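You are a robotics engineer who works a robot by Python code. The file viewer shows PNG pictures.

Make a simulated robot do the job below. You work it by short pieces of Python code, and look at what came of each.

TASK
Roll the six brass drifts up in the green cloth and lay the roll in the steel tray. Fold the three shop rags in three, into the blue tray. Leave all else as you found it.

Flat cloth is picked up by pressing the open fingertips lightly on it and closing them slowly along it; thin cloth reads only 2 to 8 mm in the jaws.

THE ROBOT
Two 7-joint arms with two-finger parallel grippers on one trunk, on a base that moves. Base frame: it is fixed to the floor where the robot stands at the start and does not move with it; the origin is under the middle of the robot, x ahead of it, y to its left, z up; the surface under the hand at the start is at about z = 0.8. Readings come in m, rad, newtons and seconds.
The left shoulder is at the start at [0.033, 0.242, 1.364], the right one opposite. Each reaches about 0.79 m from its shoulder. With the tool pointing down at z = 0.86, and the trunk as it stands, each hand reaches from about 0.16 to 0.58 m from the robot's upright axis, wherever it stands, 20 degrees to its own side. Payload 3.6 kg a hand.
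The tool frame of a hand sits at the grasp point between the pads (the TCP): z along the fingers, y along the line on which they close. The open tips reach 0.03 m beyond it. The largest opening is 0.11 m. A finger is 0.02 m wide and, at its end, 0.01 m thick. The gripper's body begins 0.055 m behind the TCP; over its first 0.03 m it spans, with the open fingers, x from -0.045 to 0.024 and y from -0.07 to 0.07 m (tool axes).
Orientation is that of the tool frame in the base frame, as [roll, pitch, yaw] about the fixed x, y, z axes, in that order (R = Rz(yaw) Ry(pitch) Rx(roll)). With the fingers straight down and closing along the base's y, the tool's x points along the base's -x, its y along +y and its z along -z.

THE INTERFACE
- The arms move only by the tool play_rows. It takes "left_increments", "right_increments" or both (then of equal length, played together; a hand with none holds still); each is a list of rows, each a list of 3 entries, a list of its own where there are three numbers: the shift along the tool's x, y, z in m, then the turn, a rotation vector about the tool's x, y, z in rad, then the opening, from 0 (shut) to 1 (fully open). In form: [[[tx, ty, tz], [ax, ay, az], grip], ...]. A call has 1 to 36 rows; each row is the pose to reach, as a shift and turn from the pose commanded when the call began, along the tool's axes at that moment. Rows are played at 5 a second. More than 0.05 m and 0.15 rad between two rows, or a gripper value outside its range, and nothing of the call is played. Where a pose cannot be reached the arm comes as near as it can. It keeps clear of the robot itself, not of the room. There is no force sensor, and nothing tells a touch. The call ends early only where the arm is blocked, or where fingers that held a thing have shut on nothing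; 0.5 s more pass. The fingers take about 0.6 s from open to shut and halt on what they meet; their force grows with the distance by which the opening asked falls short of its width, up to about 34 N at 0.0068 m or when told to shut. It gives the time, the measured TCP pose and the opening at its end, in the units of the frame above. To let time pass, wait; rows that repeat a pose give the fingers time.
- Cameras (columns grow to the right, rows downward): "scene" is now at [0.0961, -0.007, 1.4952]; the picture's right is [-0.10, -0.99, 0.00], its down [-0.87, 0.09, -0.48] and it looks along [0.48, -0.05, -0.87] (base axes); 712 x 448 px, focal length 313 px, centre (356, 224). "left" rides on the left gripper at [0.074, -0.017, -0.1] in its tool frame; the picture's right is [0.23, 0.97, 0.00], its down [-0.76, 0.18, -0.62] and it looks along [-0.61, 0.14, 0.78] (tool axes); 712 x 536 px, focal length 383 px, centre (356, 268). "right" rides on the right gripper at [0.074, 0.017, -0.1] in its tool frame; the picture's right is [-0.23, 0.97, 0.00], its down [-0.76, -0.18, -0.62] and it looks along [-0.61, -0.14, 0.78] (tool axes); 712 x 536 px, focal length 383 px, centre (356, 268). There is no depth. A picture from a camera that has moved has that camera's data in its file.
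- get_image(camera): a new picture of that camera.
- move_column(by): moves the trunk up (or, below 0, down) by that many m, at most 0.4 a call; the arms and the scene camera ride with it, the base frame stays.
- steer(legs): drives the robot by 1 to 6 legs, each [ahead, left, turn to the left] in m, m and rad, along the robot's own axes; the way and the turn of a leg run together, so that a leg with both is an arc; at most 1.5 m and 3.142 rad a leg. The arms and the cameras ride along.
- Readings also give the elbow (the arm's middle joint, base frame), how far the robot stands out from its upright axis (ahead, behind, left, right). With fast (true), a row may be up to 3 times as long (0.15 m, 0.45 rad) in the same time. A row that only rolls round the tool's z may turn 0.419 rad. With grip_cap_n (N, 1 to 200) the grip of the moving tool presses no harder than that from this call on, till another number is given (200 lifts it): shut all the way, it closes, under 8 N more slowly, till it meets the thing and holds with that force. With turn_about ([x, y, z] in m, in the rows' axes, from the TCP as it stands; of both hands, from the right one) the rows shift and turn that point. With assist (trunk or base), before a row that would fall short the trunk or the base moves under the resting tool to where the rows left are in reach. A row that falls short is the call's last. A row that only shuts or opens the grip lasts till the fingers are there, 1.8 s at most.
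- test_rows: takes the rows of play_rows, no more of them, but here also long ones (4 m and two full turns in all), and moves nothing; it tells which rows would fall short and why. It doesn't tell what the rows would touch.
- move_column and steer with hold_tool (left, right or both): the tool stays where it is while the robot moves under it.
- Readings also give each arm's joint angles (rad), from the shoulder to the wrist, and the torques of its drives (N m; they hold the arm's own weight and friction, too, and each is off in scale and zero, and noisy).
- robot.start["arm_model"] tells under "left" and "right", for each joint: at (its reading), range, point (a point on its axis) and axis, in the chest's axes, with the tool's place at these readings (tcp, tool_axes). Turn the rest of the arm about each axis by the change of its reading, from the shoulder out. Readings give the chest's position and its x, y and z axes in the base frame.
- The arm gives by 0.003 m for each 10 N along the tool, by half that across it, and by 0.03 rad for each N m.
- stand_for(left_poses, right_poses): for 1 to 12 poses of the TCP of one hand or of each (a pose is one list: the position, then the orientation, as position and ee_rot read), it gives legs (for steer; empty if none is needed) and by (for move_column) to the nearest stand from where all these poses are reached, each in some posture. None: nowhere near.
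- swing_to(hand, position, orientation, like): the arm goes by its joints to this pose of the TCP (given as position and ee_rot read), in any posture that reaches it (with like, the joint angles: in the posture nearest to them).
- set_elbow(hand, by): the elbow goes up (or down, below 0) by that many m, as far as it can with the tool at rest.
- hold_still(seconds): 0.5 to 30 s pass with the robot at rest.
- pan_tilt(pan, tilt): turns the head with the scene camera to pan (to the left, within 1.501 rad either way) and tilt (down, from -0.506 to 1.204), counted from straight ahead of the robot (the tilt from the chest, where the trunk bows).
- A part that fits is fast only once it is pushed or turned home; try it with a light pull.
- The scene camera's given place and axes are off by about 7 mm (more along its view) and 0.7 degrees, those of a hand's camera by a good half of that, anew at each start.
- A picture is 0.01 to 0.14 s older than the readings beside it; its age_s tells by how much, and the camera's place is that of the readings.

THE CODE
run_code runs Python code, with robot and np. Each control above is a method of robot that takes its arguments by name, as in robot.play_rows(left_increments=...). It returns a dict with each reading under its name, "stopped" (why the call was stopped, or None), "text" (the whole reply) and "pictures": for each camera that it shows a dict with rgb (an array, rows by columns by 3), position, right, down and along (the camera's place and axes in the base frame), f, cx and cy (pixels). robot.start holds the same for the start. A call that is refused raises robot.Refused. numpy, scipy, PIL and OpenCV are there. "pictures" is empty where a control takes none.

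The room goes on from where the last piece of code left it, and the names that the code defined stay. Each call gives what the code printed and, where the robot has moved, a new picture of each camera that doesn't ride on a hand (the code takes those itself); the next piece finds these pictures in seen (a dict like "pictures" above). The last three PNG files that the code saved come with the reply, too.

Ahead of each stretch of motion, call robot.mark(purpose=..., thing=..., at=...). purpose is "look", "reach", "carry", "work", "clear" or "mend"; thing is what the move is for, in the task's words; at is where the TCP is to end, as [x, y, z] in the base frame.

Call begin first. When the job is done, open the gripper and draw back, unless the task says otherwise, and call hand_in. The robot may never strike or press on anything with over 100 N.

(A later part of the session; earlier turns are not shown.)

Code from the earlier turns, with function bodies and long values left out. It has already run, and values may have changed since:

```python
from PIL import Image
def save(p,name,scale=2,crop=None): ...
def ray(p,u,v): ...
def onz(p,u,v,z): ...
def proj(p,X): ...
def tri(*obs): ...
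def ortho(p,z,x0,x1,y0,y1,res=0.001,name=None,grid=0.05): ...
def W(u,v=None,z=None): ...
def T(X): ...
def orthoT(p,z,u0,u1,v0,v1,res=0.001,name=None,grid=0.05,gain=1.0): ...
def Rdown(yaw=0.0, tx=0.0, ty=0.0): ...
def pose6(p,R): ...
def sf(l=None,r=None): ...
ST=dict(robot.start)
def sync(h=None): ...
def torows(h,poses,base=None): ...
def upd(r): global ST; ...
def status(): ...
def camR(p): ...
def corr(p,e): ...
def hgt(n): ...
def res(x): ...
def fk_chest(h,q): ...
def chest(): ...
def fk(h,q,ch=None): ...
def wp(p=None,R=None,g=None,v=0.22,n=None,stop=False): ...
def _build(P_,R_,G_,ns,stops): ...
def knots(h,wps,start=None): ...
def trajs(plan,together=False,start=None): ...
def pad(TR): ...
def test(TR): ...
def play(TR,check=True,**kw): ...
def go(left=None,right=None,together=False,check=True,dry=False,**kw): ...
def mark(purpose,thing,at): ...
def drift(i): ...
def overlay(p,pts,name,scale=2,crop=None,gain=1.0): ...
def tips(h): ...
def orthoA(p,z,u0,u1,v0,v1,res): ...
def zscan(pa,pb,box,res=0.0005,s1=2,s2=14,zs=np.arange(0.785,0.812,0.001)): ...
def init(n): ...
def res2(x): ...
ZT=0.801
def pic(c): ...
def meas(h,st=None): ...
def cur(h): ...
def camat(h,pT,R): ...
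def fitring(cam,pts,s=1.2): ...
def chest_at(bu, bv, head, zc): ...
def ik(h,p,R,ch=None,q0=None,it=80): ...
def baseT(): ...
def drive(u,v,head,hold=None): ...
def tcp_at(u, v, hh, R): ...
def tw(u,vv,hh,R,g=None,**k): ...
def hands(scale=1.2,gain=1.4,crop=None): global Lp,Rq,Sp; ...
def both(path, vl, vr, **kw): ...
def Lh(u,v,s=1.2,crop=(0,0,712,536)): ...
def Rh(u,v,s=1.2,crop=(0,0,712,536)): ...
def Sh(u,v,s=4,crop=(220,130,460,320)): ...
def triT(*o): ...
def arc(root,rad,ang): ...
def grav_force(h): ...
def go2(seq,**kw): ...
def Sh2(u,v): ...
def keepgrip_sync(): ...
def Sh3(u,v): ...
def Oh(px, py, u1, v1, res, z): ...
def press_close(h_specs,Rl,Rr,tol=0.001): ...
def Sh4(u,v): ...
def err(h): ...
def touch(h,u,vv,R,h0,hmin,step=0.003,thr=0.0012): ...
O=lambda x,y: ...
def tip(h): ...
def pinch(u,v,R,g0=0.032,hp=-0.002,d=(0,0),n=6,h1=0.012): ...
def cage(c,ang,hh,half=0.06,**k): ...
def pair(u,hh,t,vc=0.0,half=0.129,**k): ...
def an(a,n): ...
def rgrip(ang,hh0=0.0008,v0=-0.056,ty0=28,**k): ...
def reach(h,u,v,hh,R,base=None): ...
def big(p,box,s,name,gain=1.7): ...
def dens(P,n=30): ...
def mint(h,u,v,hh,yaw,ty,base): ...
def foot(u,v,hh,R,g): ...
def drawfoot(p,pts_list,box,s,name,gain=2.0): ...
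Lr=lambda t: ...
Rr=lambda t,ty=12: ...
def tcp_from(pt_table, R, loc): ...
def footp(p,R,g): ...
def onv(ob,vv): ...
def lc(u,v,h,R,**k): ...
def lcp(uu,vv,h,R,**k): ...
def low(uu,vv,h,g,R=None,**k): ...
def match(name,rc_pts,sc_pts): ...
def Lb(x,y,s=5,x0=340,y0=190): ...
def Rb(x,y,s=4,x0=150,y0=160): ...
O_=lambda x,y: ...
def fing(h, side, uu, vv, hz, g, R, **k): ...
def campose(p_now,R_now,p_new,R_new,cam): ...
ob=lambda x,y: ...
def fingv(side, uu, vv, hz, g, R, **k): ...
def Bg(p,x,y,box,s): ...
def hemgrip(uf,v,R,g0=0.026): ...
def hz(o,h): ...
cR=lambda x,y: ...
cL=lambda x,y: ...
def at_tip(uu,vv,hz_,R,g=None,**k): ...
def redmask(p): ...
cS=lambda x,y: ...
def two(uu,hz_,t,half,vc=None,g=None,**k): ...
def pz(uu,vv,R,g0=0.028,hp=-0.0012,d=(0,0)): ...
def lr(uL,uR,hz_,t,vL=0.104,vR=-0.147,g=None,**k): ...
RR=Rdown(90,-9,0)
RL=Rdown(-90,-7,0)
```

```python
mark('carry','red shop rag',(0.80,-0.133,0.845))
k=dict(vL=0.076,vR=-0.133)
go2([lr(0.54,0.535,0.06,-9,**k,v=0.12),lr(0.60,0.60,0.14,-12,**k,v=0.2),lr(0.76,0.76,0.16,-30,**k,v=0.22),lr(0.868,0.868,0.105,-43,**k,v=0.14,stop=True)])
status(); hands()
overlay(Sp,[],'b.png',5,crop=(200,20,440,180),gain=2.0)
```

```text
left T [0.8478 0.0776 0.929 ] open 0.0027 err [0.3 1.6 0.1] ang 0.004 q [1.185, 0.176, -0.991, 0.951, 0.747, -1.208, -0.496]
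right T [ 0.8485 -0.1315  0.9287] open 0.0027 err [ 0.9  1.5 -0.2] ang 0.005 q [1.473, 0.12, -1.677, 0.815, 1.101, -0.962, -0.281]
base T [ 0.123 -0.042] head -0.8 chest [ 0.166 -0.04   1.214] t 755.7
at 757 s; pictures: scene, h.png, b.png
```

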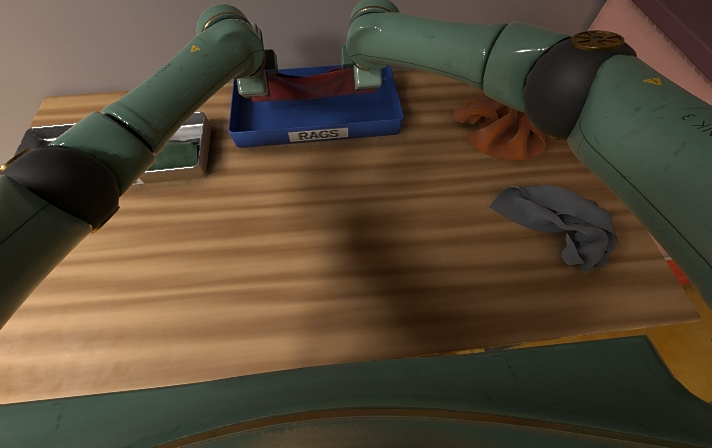

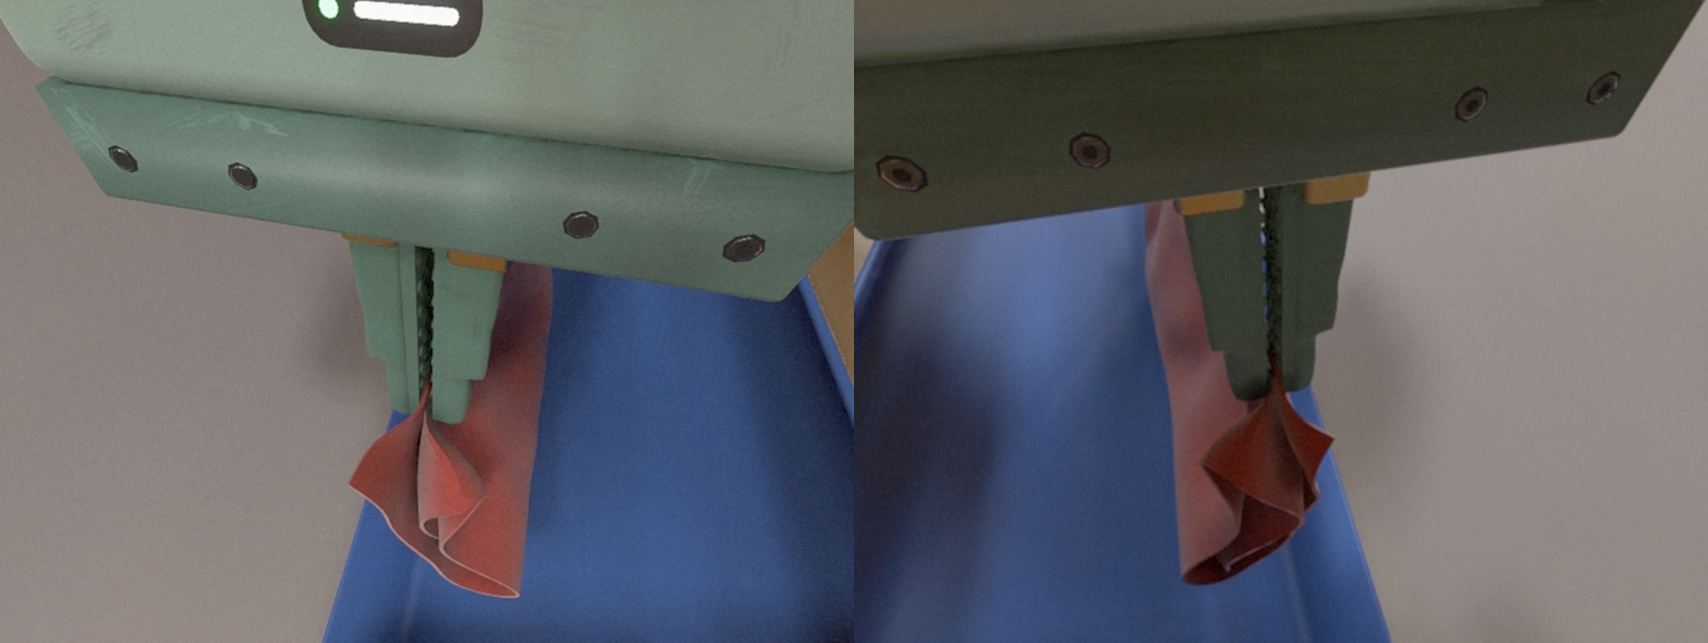

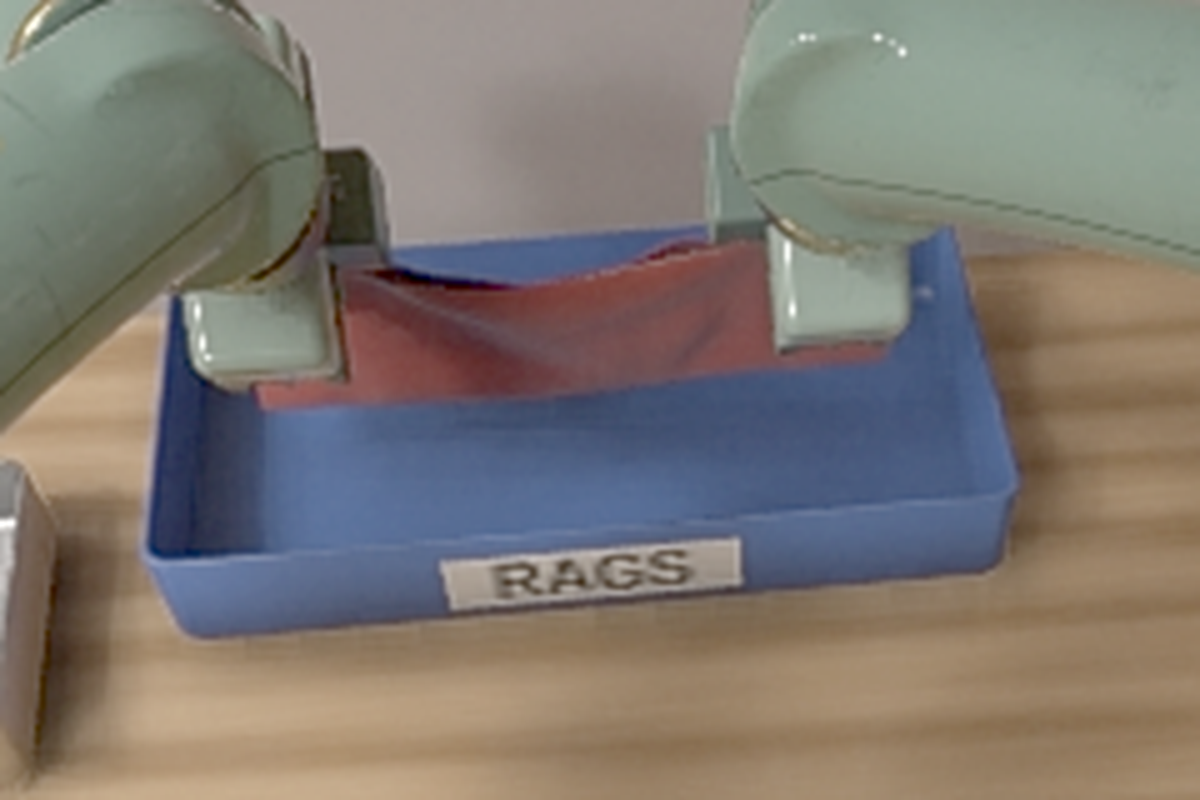

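```python
cS=lambda x,y:(Sp,200+x/5,20+y/5)
print(triT(cS(262,408),Lh(518,597)),triT(cS(885,357),Rh(1185,582)))
for nm,xy in dict(nl=(148,560),nr=(1017,488),fr=(945,228),nm=(590,532)).items(): print(nm,hz(cS(*xy),0.053))
for nm,xy in dict(bl=(195,637),br=(1000,570)).items(): print(nm,hz(cS(*xy),0.002))
```

```text
(array([0.8791, 0.1207, 0.0328]), [0.0, 0.1]) (array([ 0.882 , -0.1739,  0.0329]), [0.1, 0.5])
nl [0.7666 0.1577]
nr [ 0.7678 -0.2141]
fr [ 0.9456 -0.2117]
nm [ 0.7621 -0.0282]
bl [0.7698 0.1548]
br [ 0.7698 -0.2135]
at 757 s; pictures: none, as the robot has not moved
```

```python
k=dict(vL=0.079,vR=-0.138)
go2([lr(0.876,0.876,0.083,-45,**k,v=0.08),lr(0.858,0.858,0.06,-40,**k,v=0.09),lr(0.837,0.837,0.034,-33,**k,v=0.09),lr(0.823,0.823,0.016,-28,**k,v=0.06,stop=True)])
status(); hands()
overlay(Sp,[],'b.png',5,crop=(200,20,440,180),gain=2.0)
```

```text
left T [0.8082 0.0792 0.8442] open 0.0027 err [-0.7  0.2 -0.2] ang 0.005 q [1.124, 0.115, -0.97, 0.785, 0.895, -1.26, -0.609]
right T [ 0.8096 -0.1377  0.8442] open 0.0027 err [ 0.7  0.3 -0.3] ang 0.008 q [1.344, 0.04, -1.599, 0.609, 1.319, -1.021, -0.541]
base T [ 0.123 -0.042] head -0.8 chest [ 0.166 -0.04   1.214] t 758.9
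at 759 s; pictures: scene, h.png, b.png
```

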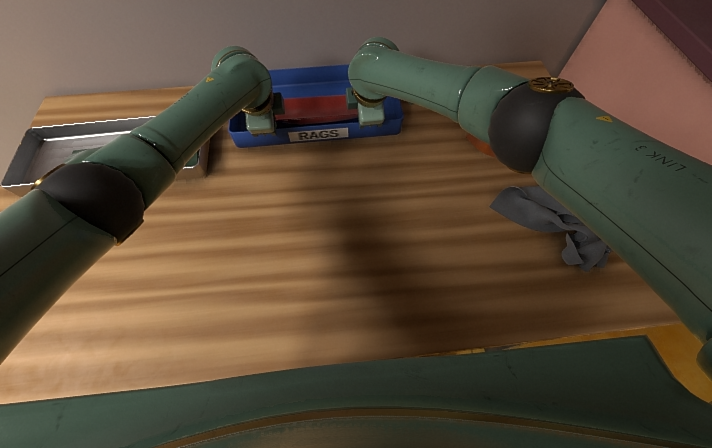

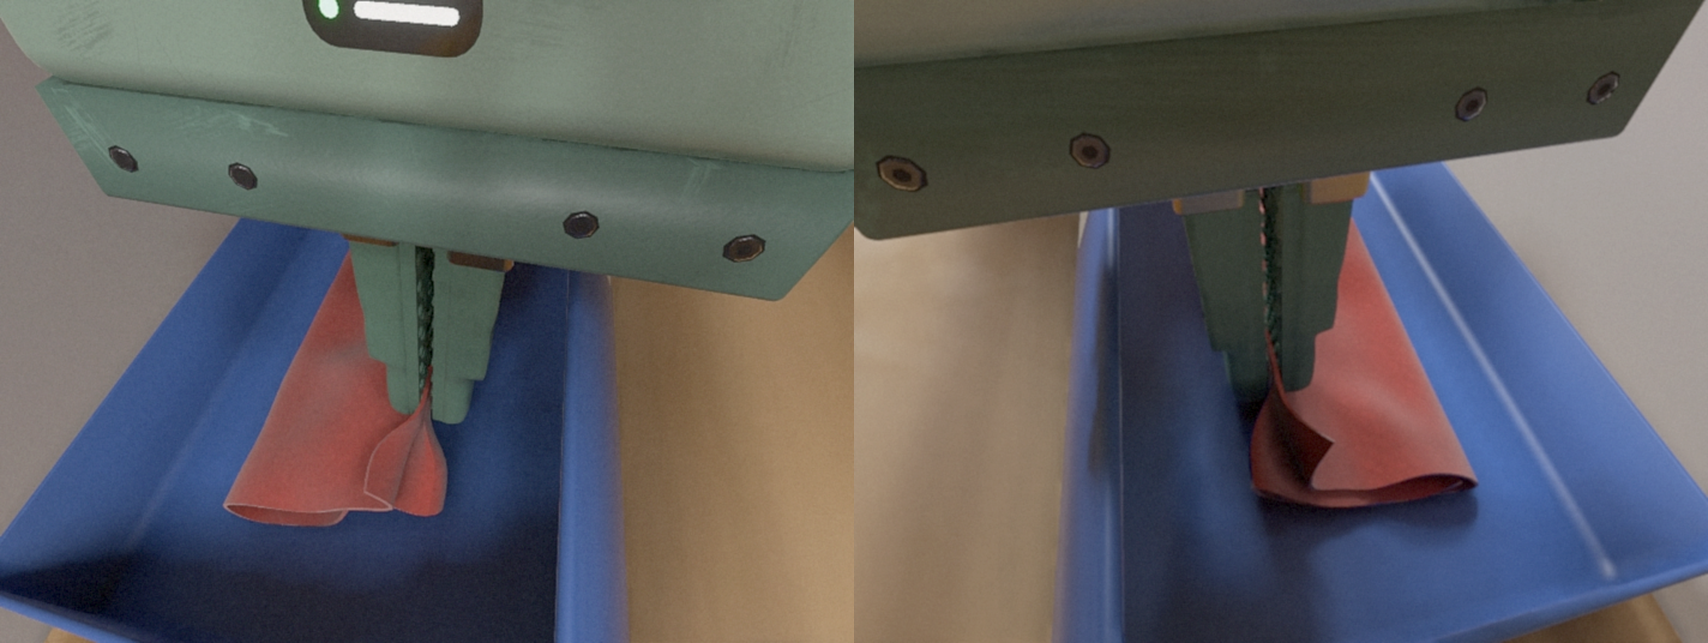

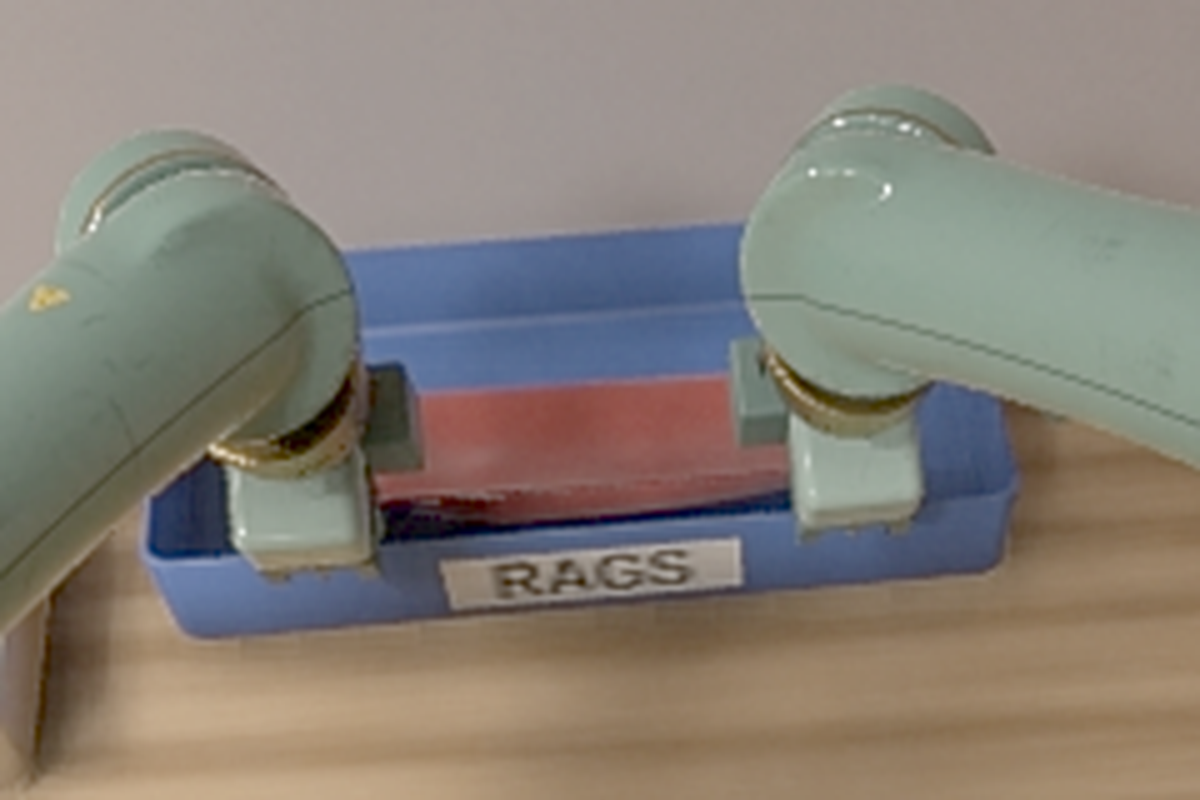

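```python
big(Lp,(160,280,420,470),5.5,'c.png',gain=1.9); big(Rq,(290,270,550,460),5.5,'d.png',gain=2)
```

```text
at 759 s; pictures: c.png, d.png
```

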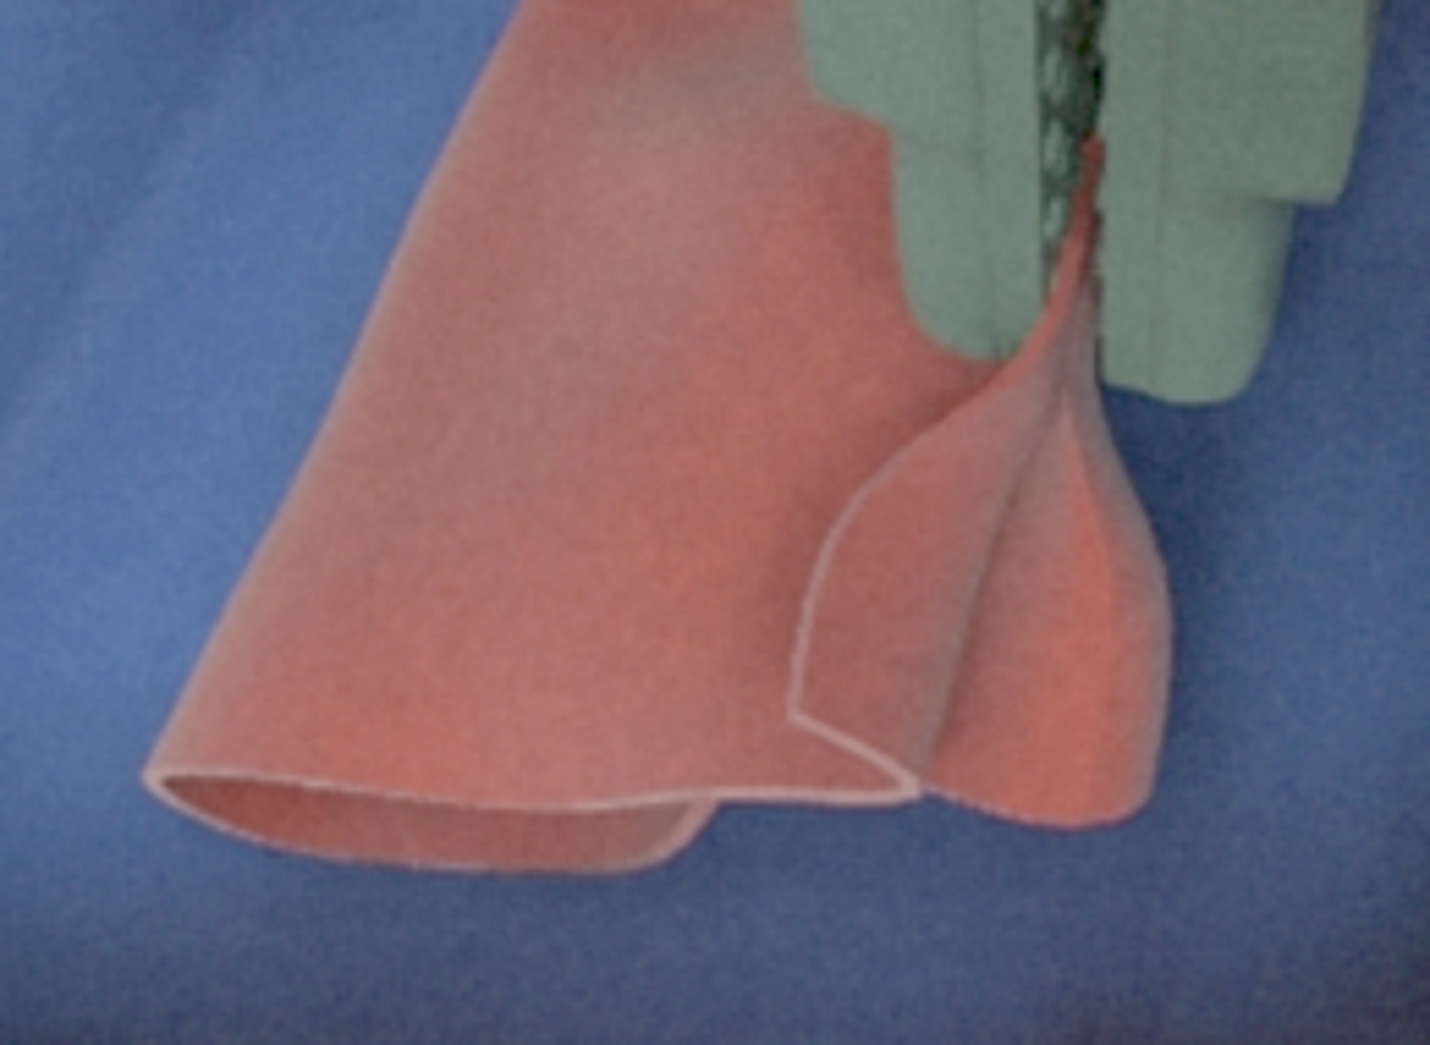

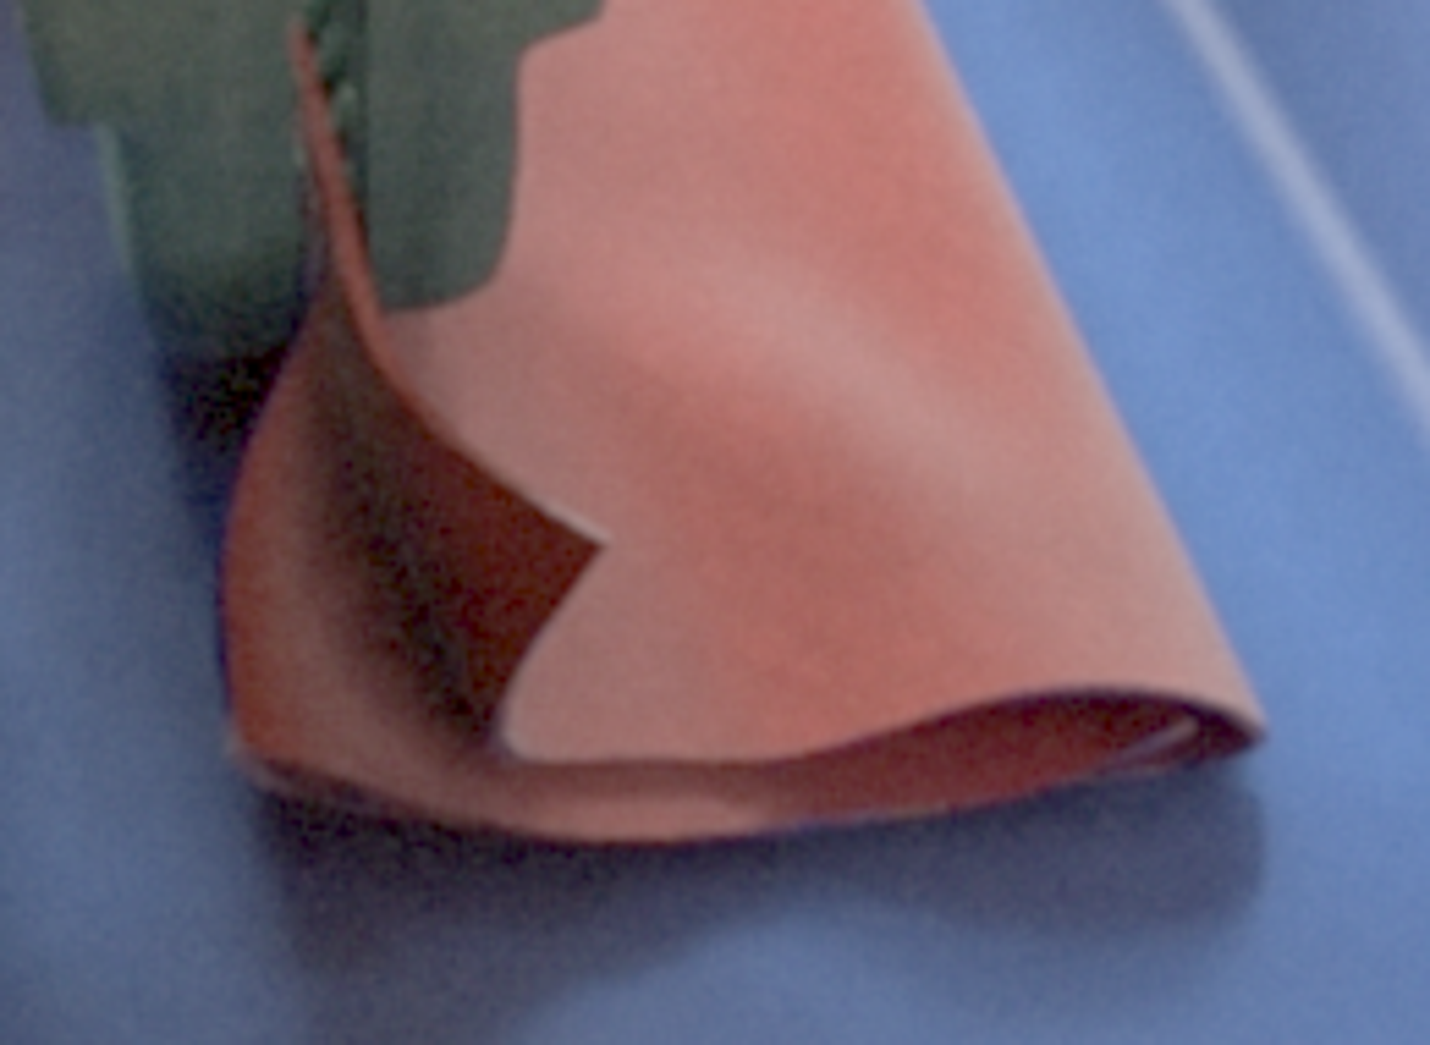

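```python
RL=Rdown(-90,-28,0); RR=Rdown(90,-28,0)
mark('clear','red shop rag',(0.76,-0.14,0.93))
go2([(fing(0,-1,0.820,0.078,0.013,0.0,RL,n=1),fing(0,-1,0.820,-0.138,0.013,0.0,RR,n=1)),
     (fing(0,-1,0.820,0.078,0.014,0.016,RL,n=2),fing(0,-1,0.820,-0.138,0.014,0.016,RR,n=2)),
     (fing(0,-1,0.812,0.080,0.045,0.018,RL,n=3),fing(0,-1,0.812,-0.14,0.045,0.018,RR,n=3)),
     (at_tip(0.80,0.12,0.105,Rdown(-90,-24,-8),0.024,v=0.15,stop=True),at_tip(0.79,-0.19,0.11,Rdown(90,-22,8),0.024,v=0.15,stop=True))])
status(); hands()
overlay(Sp,[],'b.png',5,crop=(200,20,440,180),gain=2.0)
```

```text
left T [0.7879 0.125  0.9345] open 0.0246 err [-0.1  0.8  0.4] ang 0.004 q [1.121, 0.339, -0.796, 1.168, 1.237, -1.623, -0.578]
right T [ 0.7795 -0.1931  0.9397] open 0.0246 err [0.6 1.1 0.2] ang 0.003 q [1.485, 0.422, -1.522, 1.134, 1.613, -1.267, -0.494]
base T [ 0.123 -0.042] head -0.8 chest [ 0.167 -0.04   1.214] t 761.3
at 761 s; pictures: scene, h.png, b.png
```

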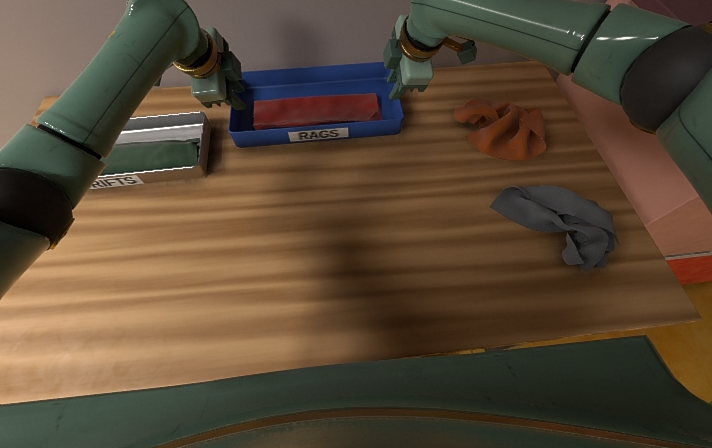

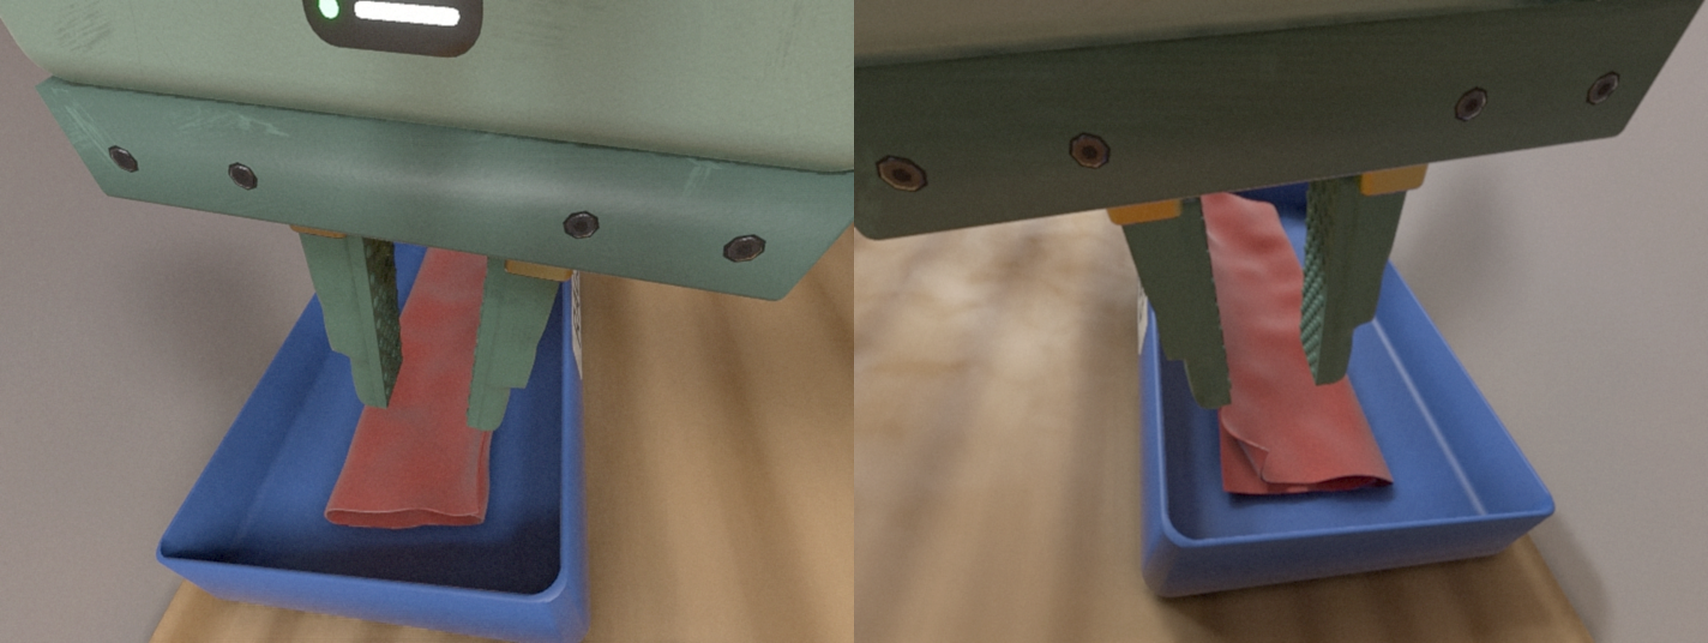

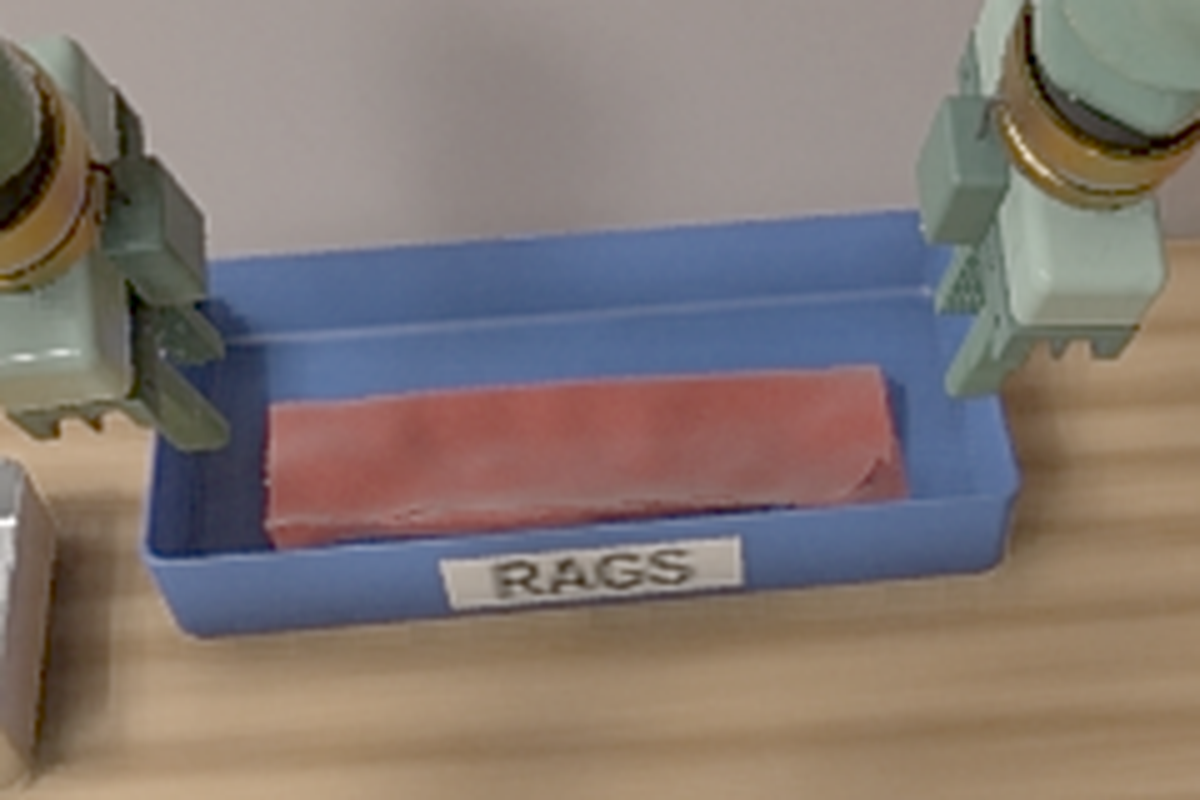

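```python
big(Lp,(250,320,450,460),6,'c.png',gain=1.9); big(Rq,(280,300,480,440),6,'d.png',gain=2)
print(hz(Lh(325,515),0.01),hz(Lh(483,521),0.007),hz(Rh(1225,490),0.007),hz(Rh(1392,484),0.01))
a=np.array(overlay(Sp,[],None,7,crop=(440,85,640,285),gain=2.0)); Image.fromarray(a).save('b.png')
```

```text
[0.9047 0.1191] [0.8151 0.1167] [ 0.8077 -0.172 ] [ 0.9048 -0.1741]
at 761 s; pictures: c.png, d.png, b.png
```

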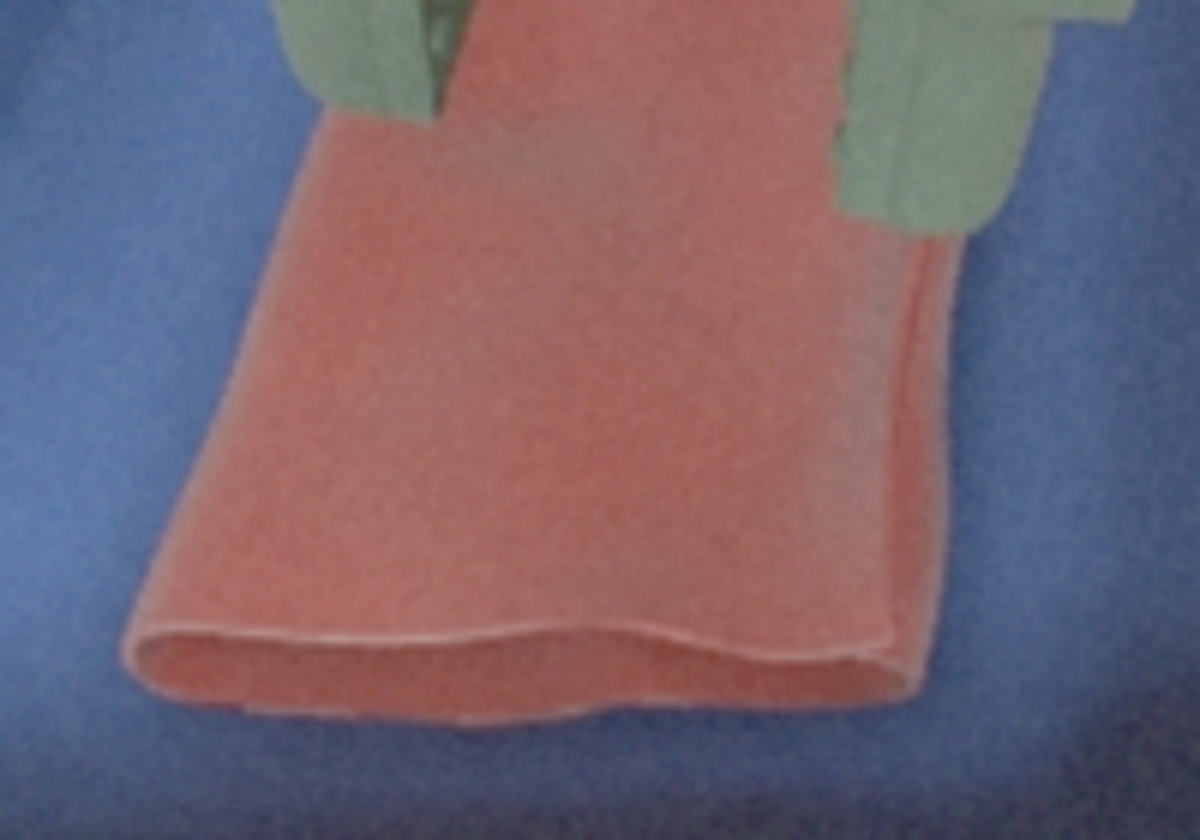

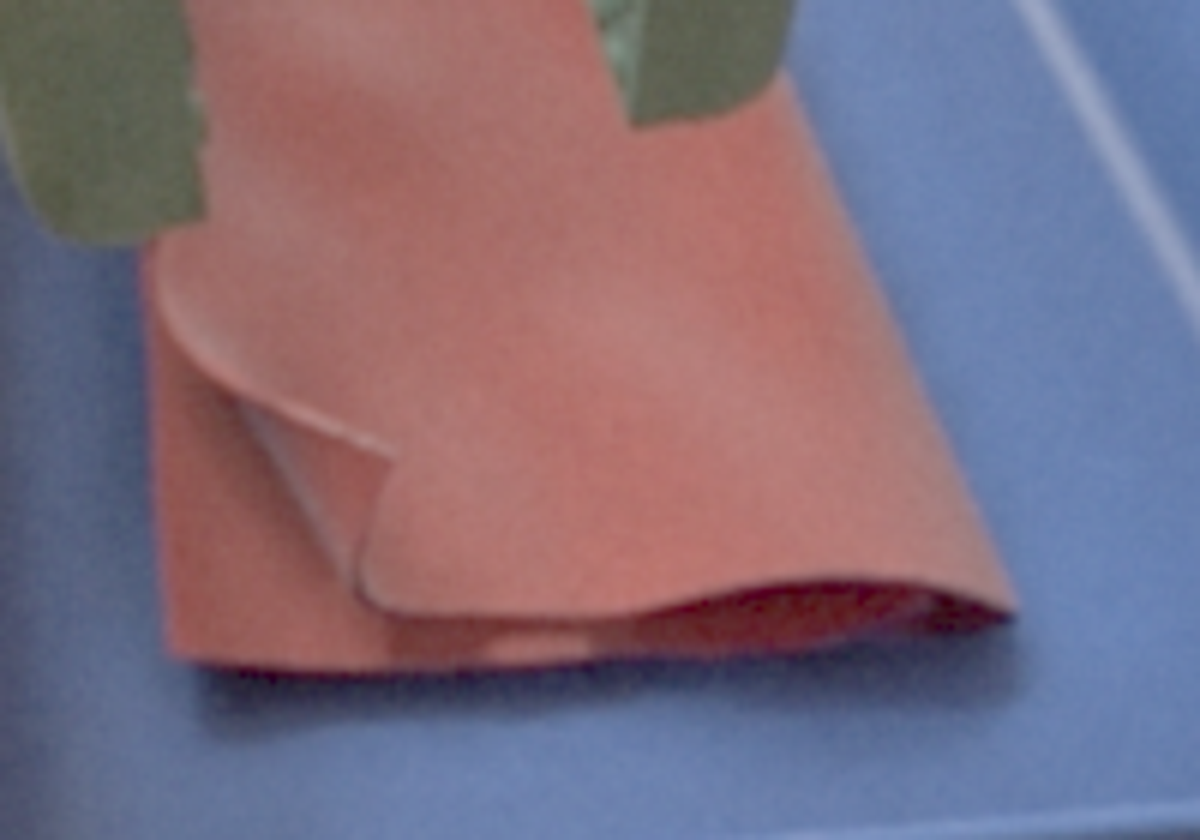

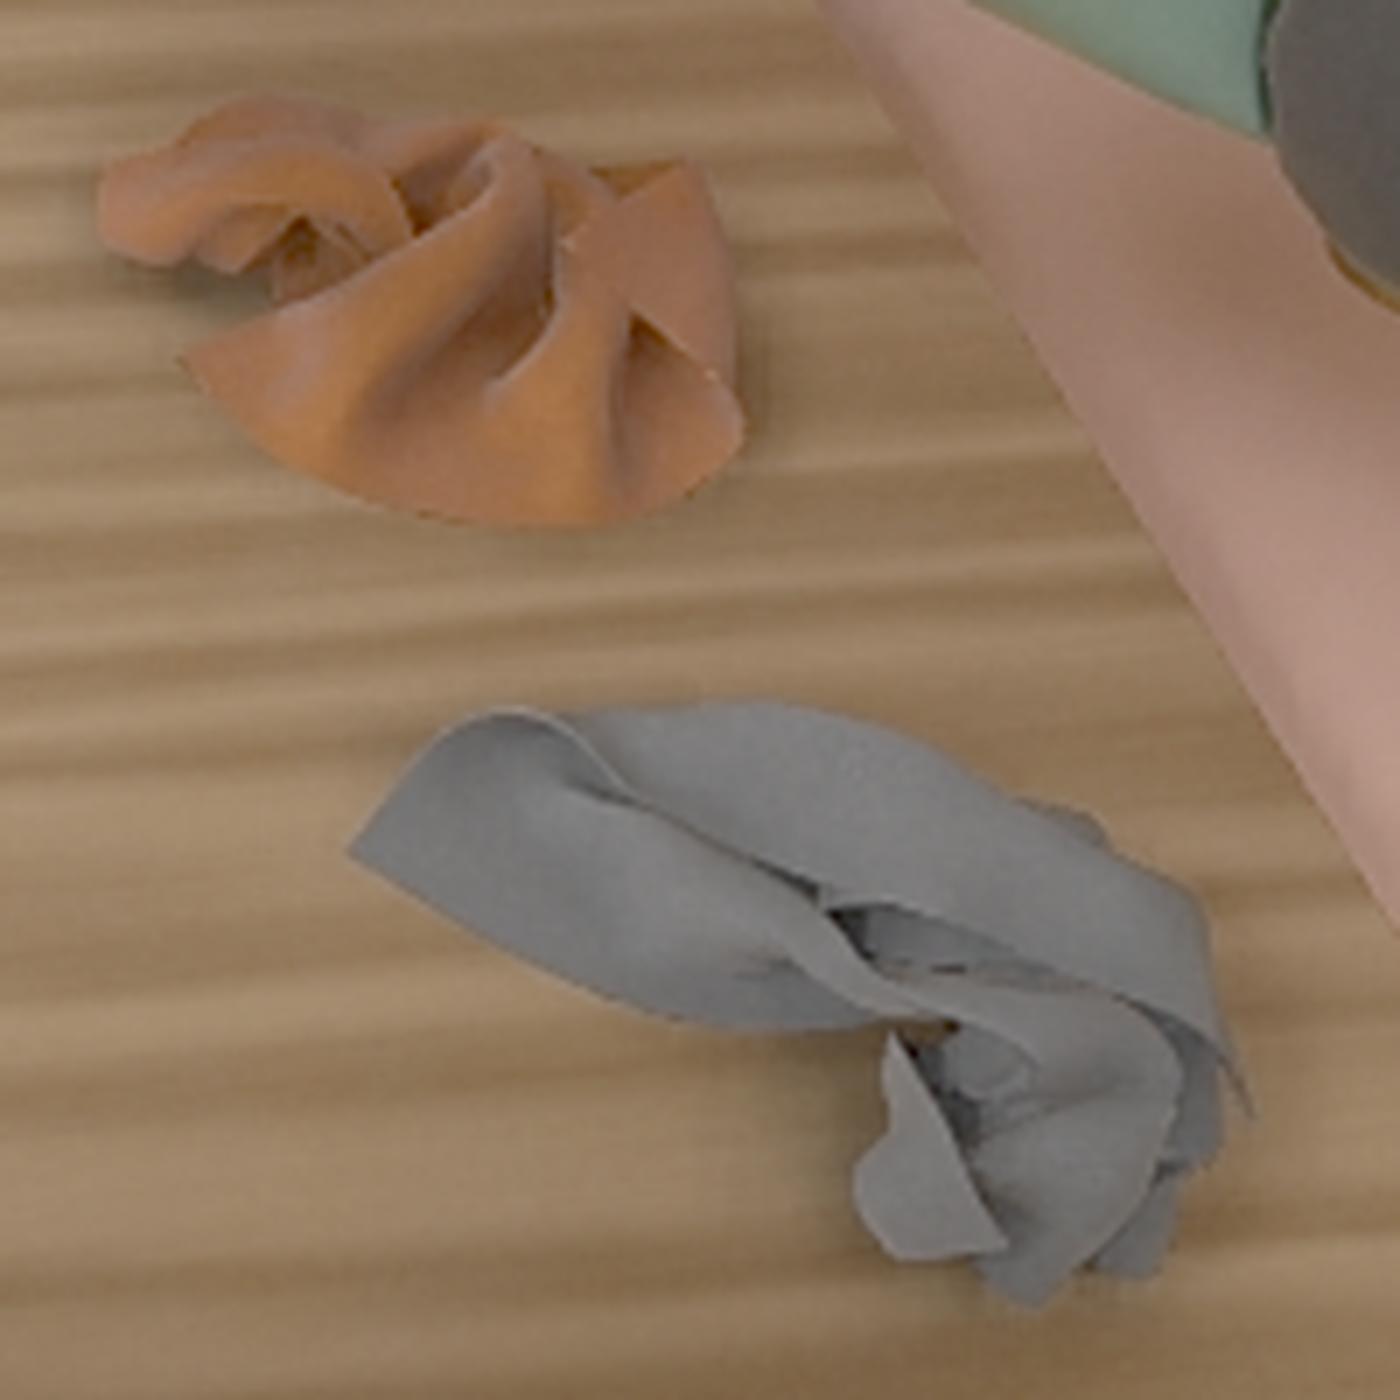

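```python
cS=lambda x,y:(Sp,440+x/7,85+y/7)
G1=hz(cS(347,853),0.002); print(G1,hz(cS(420,765),0.006),hz(cS(480,935),0.002))
RG=Rdown(-50,2.2,-2.3)
mark('reach','grey shop rag',(0.552,-0.369,0.832))
go(left=[at_tip(0.70,0.17,0.15,Rdown(-90,-10,-22),0.035),at_tip(0.56,0.21,0.17,Rdown(-90,0,-40),0.05,stop=True)],
   right=[tw(0.65,-0.29,0.11,Rdown(20,-8,3),g=0.03,v=0.25),tw(0.5524,-0.369,0.022,RG,g=0.03,v=0.2,stop=True)],together=True)
status(); hands()
drawfoot(Rq,[(foot(0.5524,-0.369,0.0,RG,0.03),(255,0,255))],(150,150,560,450),3,'c.png')
```

```text
[ 0.5543 -0.3578] [ 0.579  -0.3863] [ 0.5237 -0.3867]
left T [0.5605 0.2298 0.9951] open 0.0495 err [0.5 0.6 0.2] ang 0.003 q [0.661, 1.061, -0.463, 1.855, 2.328, -1.751, -0.497]
right T [ 0.5545 -0.368   0.8539] open 0.0308 err [ 0.9 -0.2 -0.1] ang 0.004 q [1.504, 1.014, -1.873, 1.784, 1.763, -1.422, 2.101]
base T [ 0.123 -0.042] head -0.8 chest [ 0.166 -0.04   1.214] t 765.3
at 765 s; pictures: scene, h.png, c.png
```

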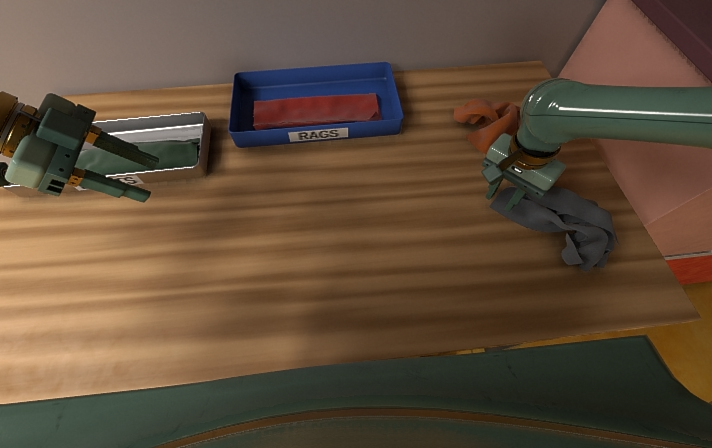

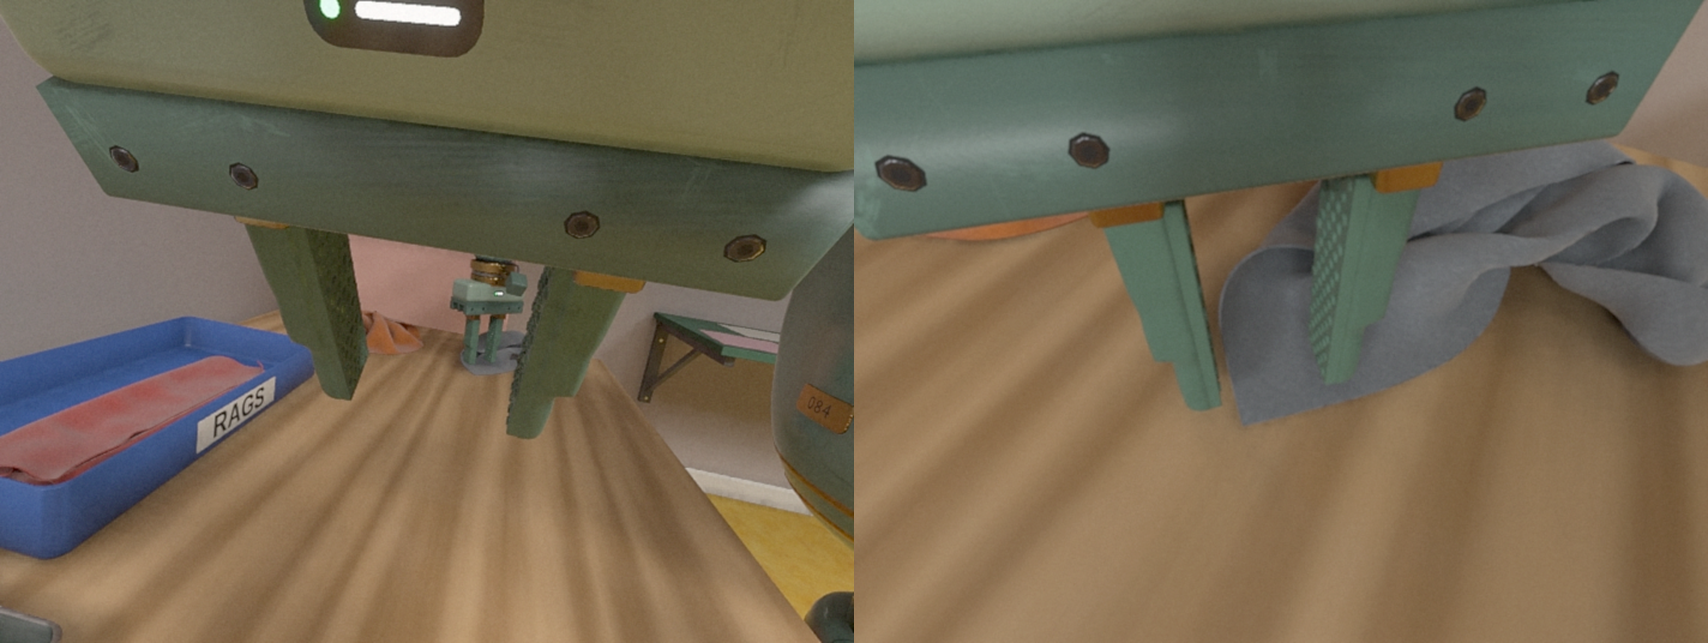

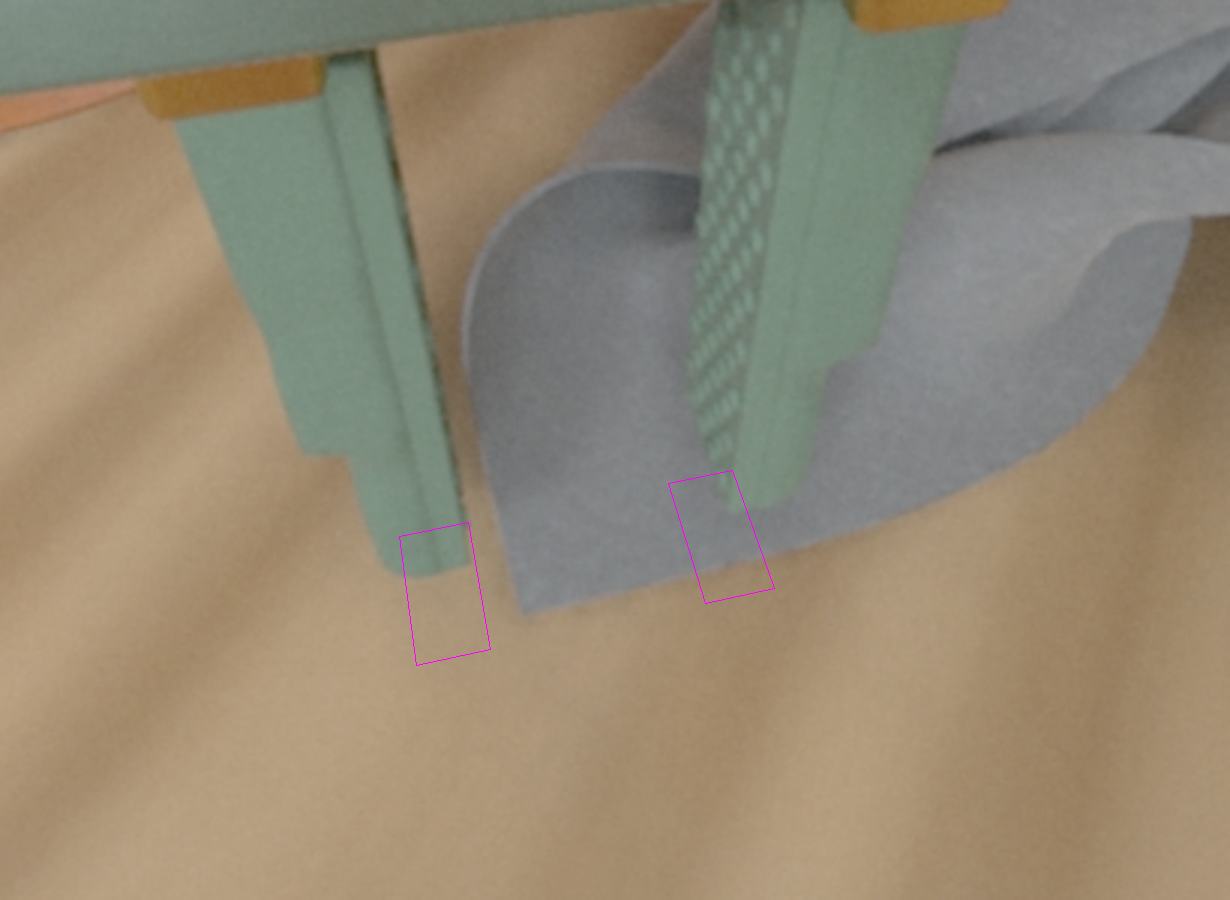

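```python
uG,vG=0.5606,-0.3746
go(right=[tw(uG,vG,0.006,RG,n=2),tw(uG,vG,-0.0005,RG,n=2,stop=True),tw(uG-0.003,vG-0.003,-0.001,RG,g=0.004,n=6),tw(uG-0.003,vG-0.003,0.0,RG,g=0,n=2,stop=True)])
status()
if ST['right_opening']>0.0005:
    mark('work','grey shop rag',(0.58,-0.03,1.26))
    go(right=[tw(0.553,-0.38,0.06,Rdown(-42,0,0),v=0.15),tw(0.54,-0.36,0.22,Rdown(15,-10,5),v=0.22),tw(0.56,-0.23,0.38,Rdown(65,-30,10),v=0.22),at_tip(0.60,-0.03,0.44,Rdown(90,-45,15),v=0.18,stop=True)])
    upd(robot.hold_still(seconds=1.0))
status(); hands()
overlay(Sp,[],'b.png',5,crop=(200,0,440,240),gain=1.8)
```

```text
left T [0.5598 0.2304 0.9953] open 0.0495 err [-0.2  1.2  0.4] ang 0.003 q [0.663, 1.061, -0.463, 1.855, 2.33, -1.751, -0.497]
right T [ 0.5598 -0.3751  0.8338] open 0.002 err [1.1 1.3 1.8] ang 0.007 q [1.457, 0.991, -1.868, 1.71, 1.74, -1.375, 2.039]
base T [ 0.123 -0.042] head -0.8 chest [ 0.166 -0.04   1.214] t 773.7
left T [0.5603 0.2303 0.9952] open 0.0495 err [0.3 1.  0.3] ang 0.004 q [0.661, 1.061, -0.463, 1.855, 2.328, -1.751, -0.497]
right T [ 0.5797 -0.0371  1.2625] open 0.002 err [0.2 0.7 0. ] ang 0.006 q [2.094, 0.377, -1.363, 1.997, 1.843, -1.817, 0.543]
base T [ 0.123 -0.042] head -0.8 chest [ 0.166 -0.04   1.215] t 781.0
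at 783 s; pictures: scene, h.png, b.png
```

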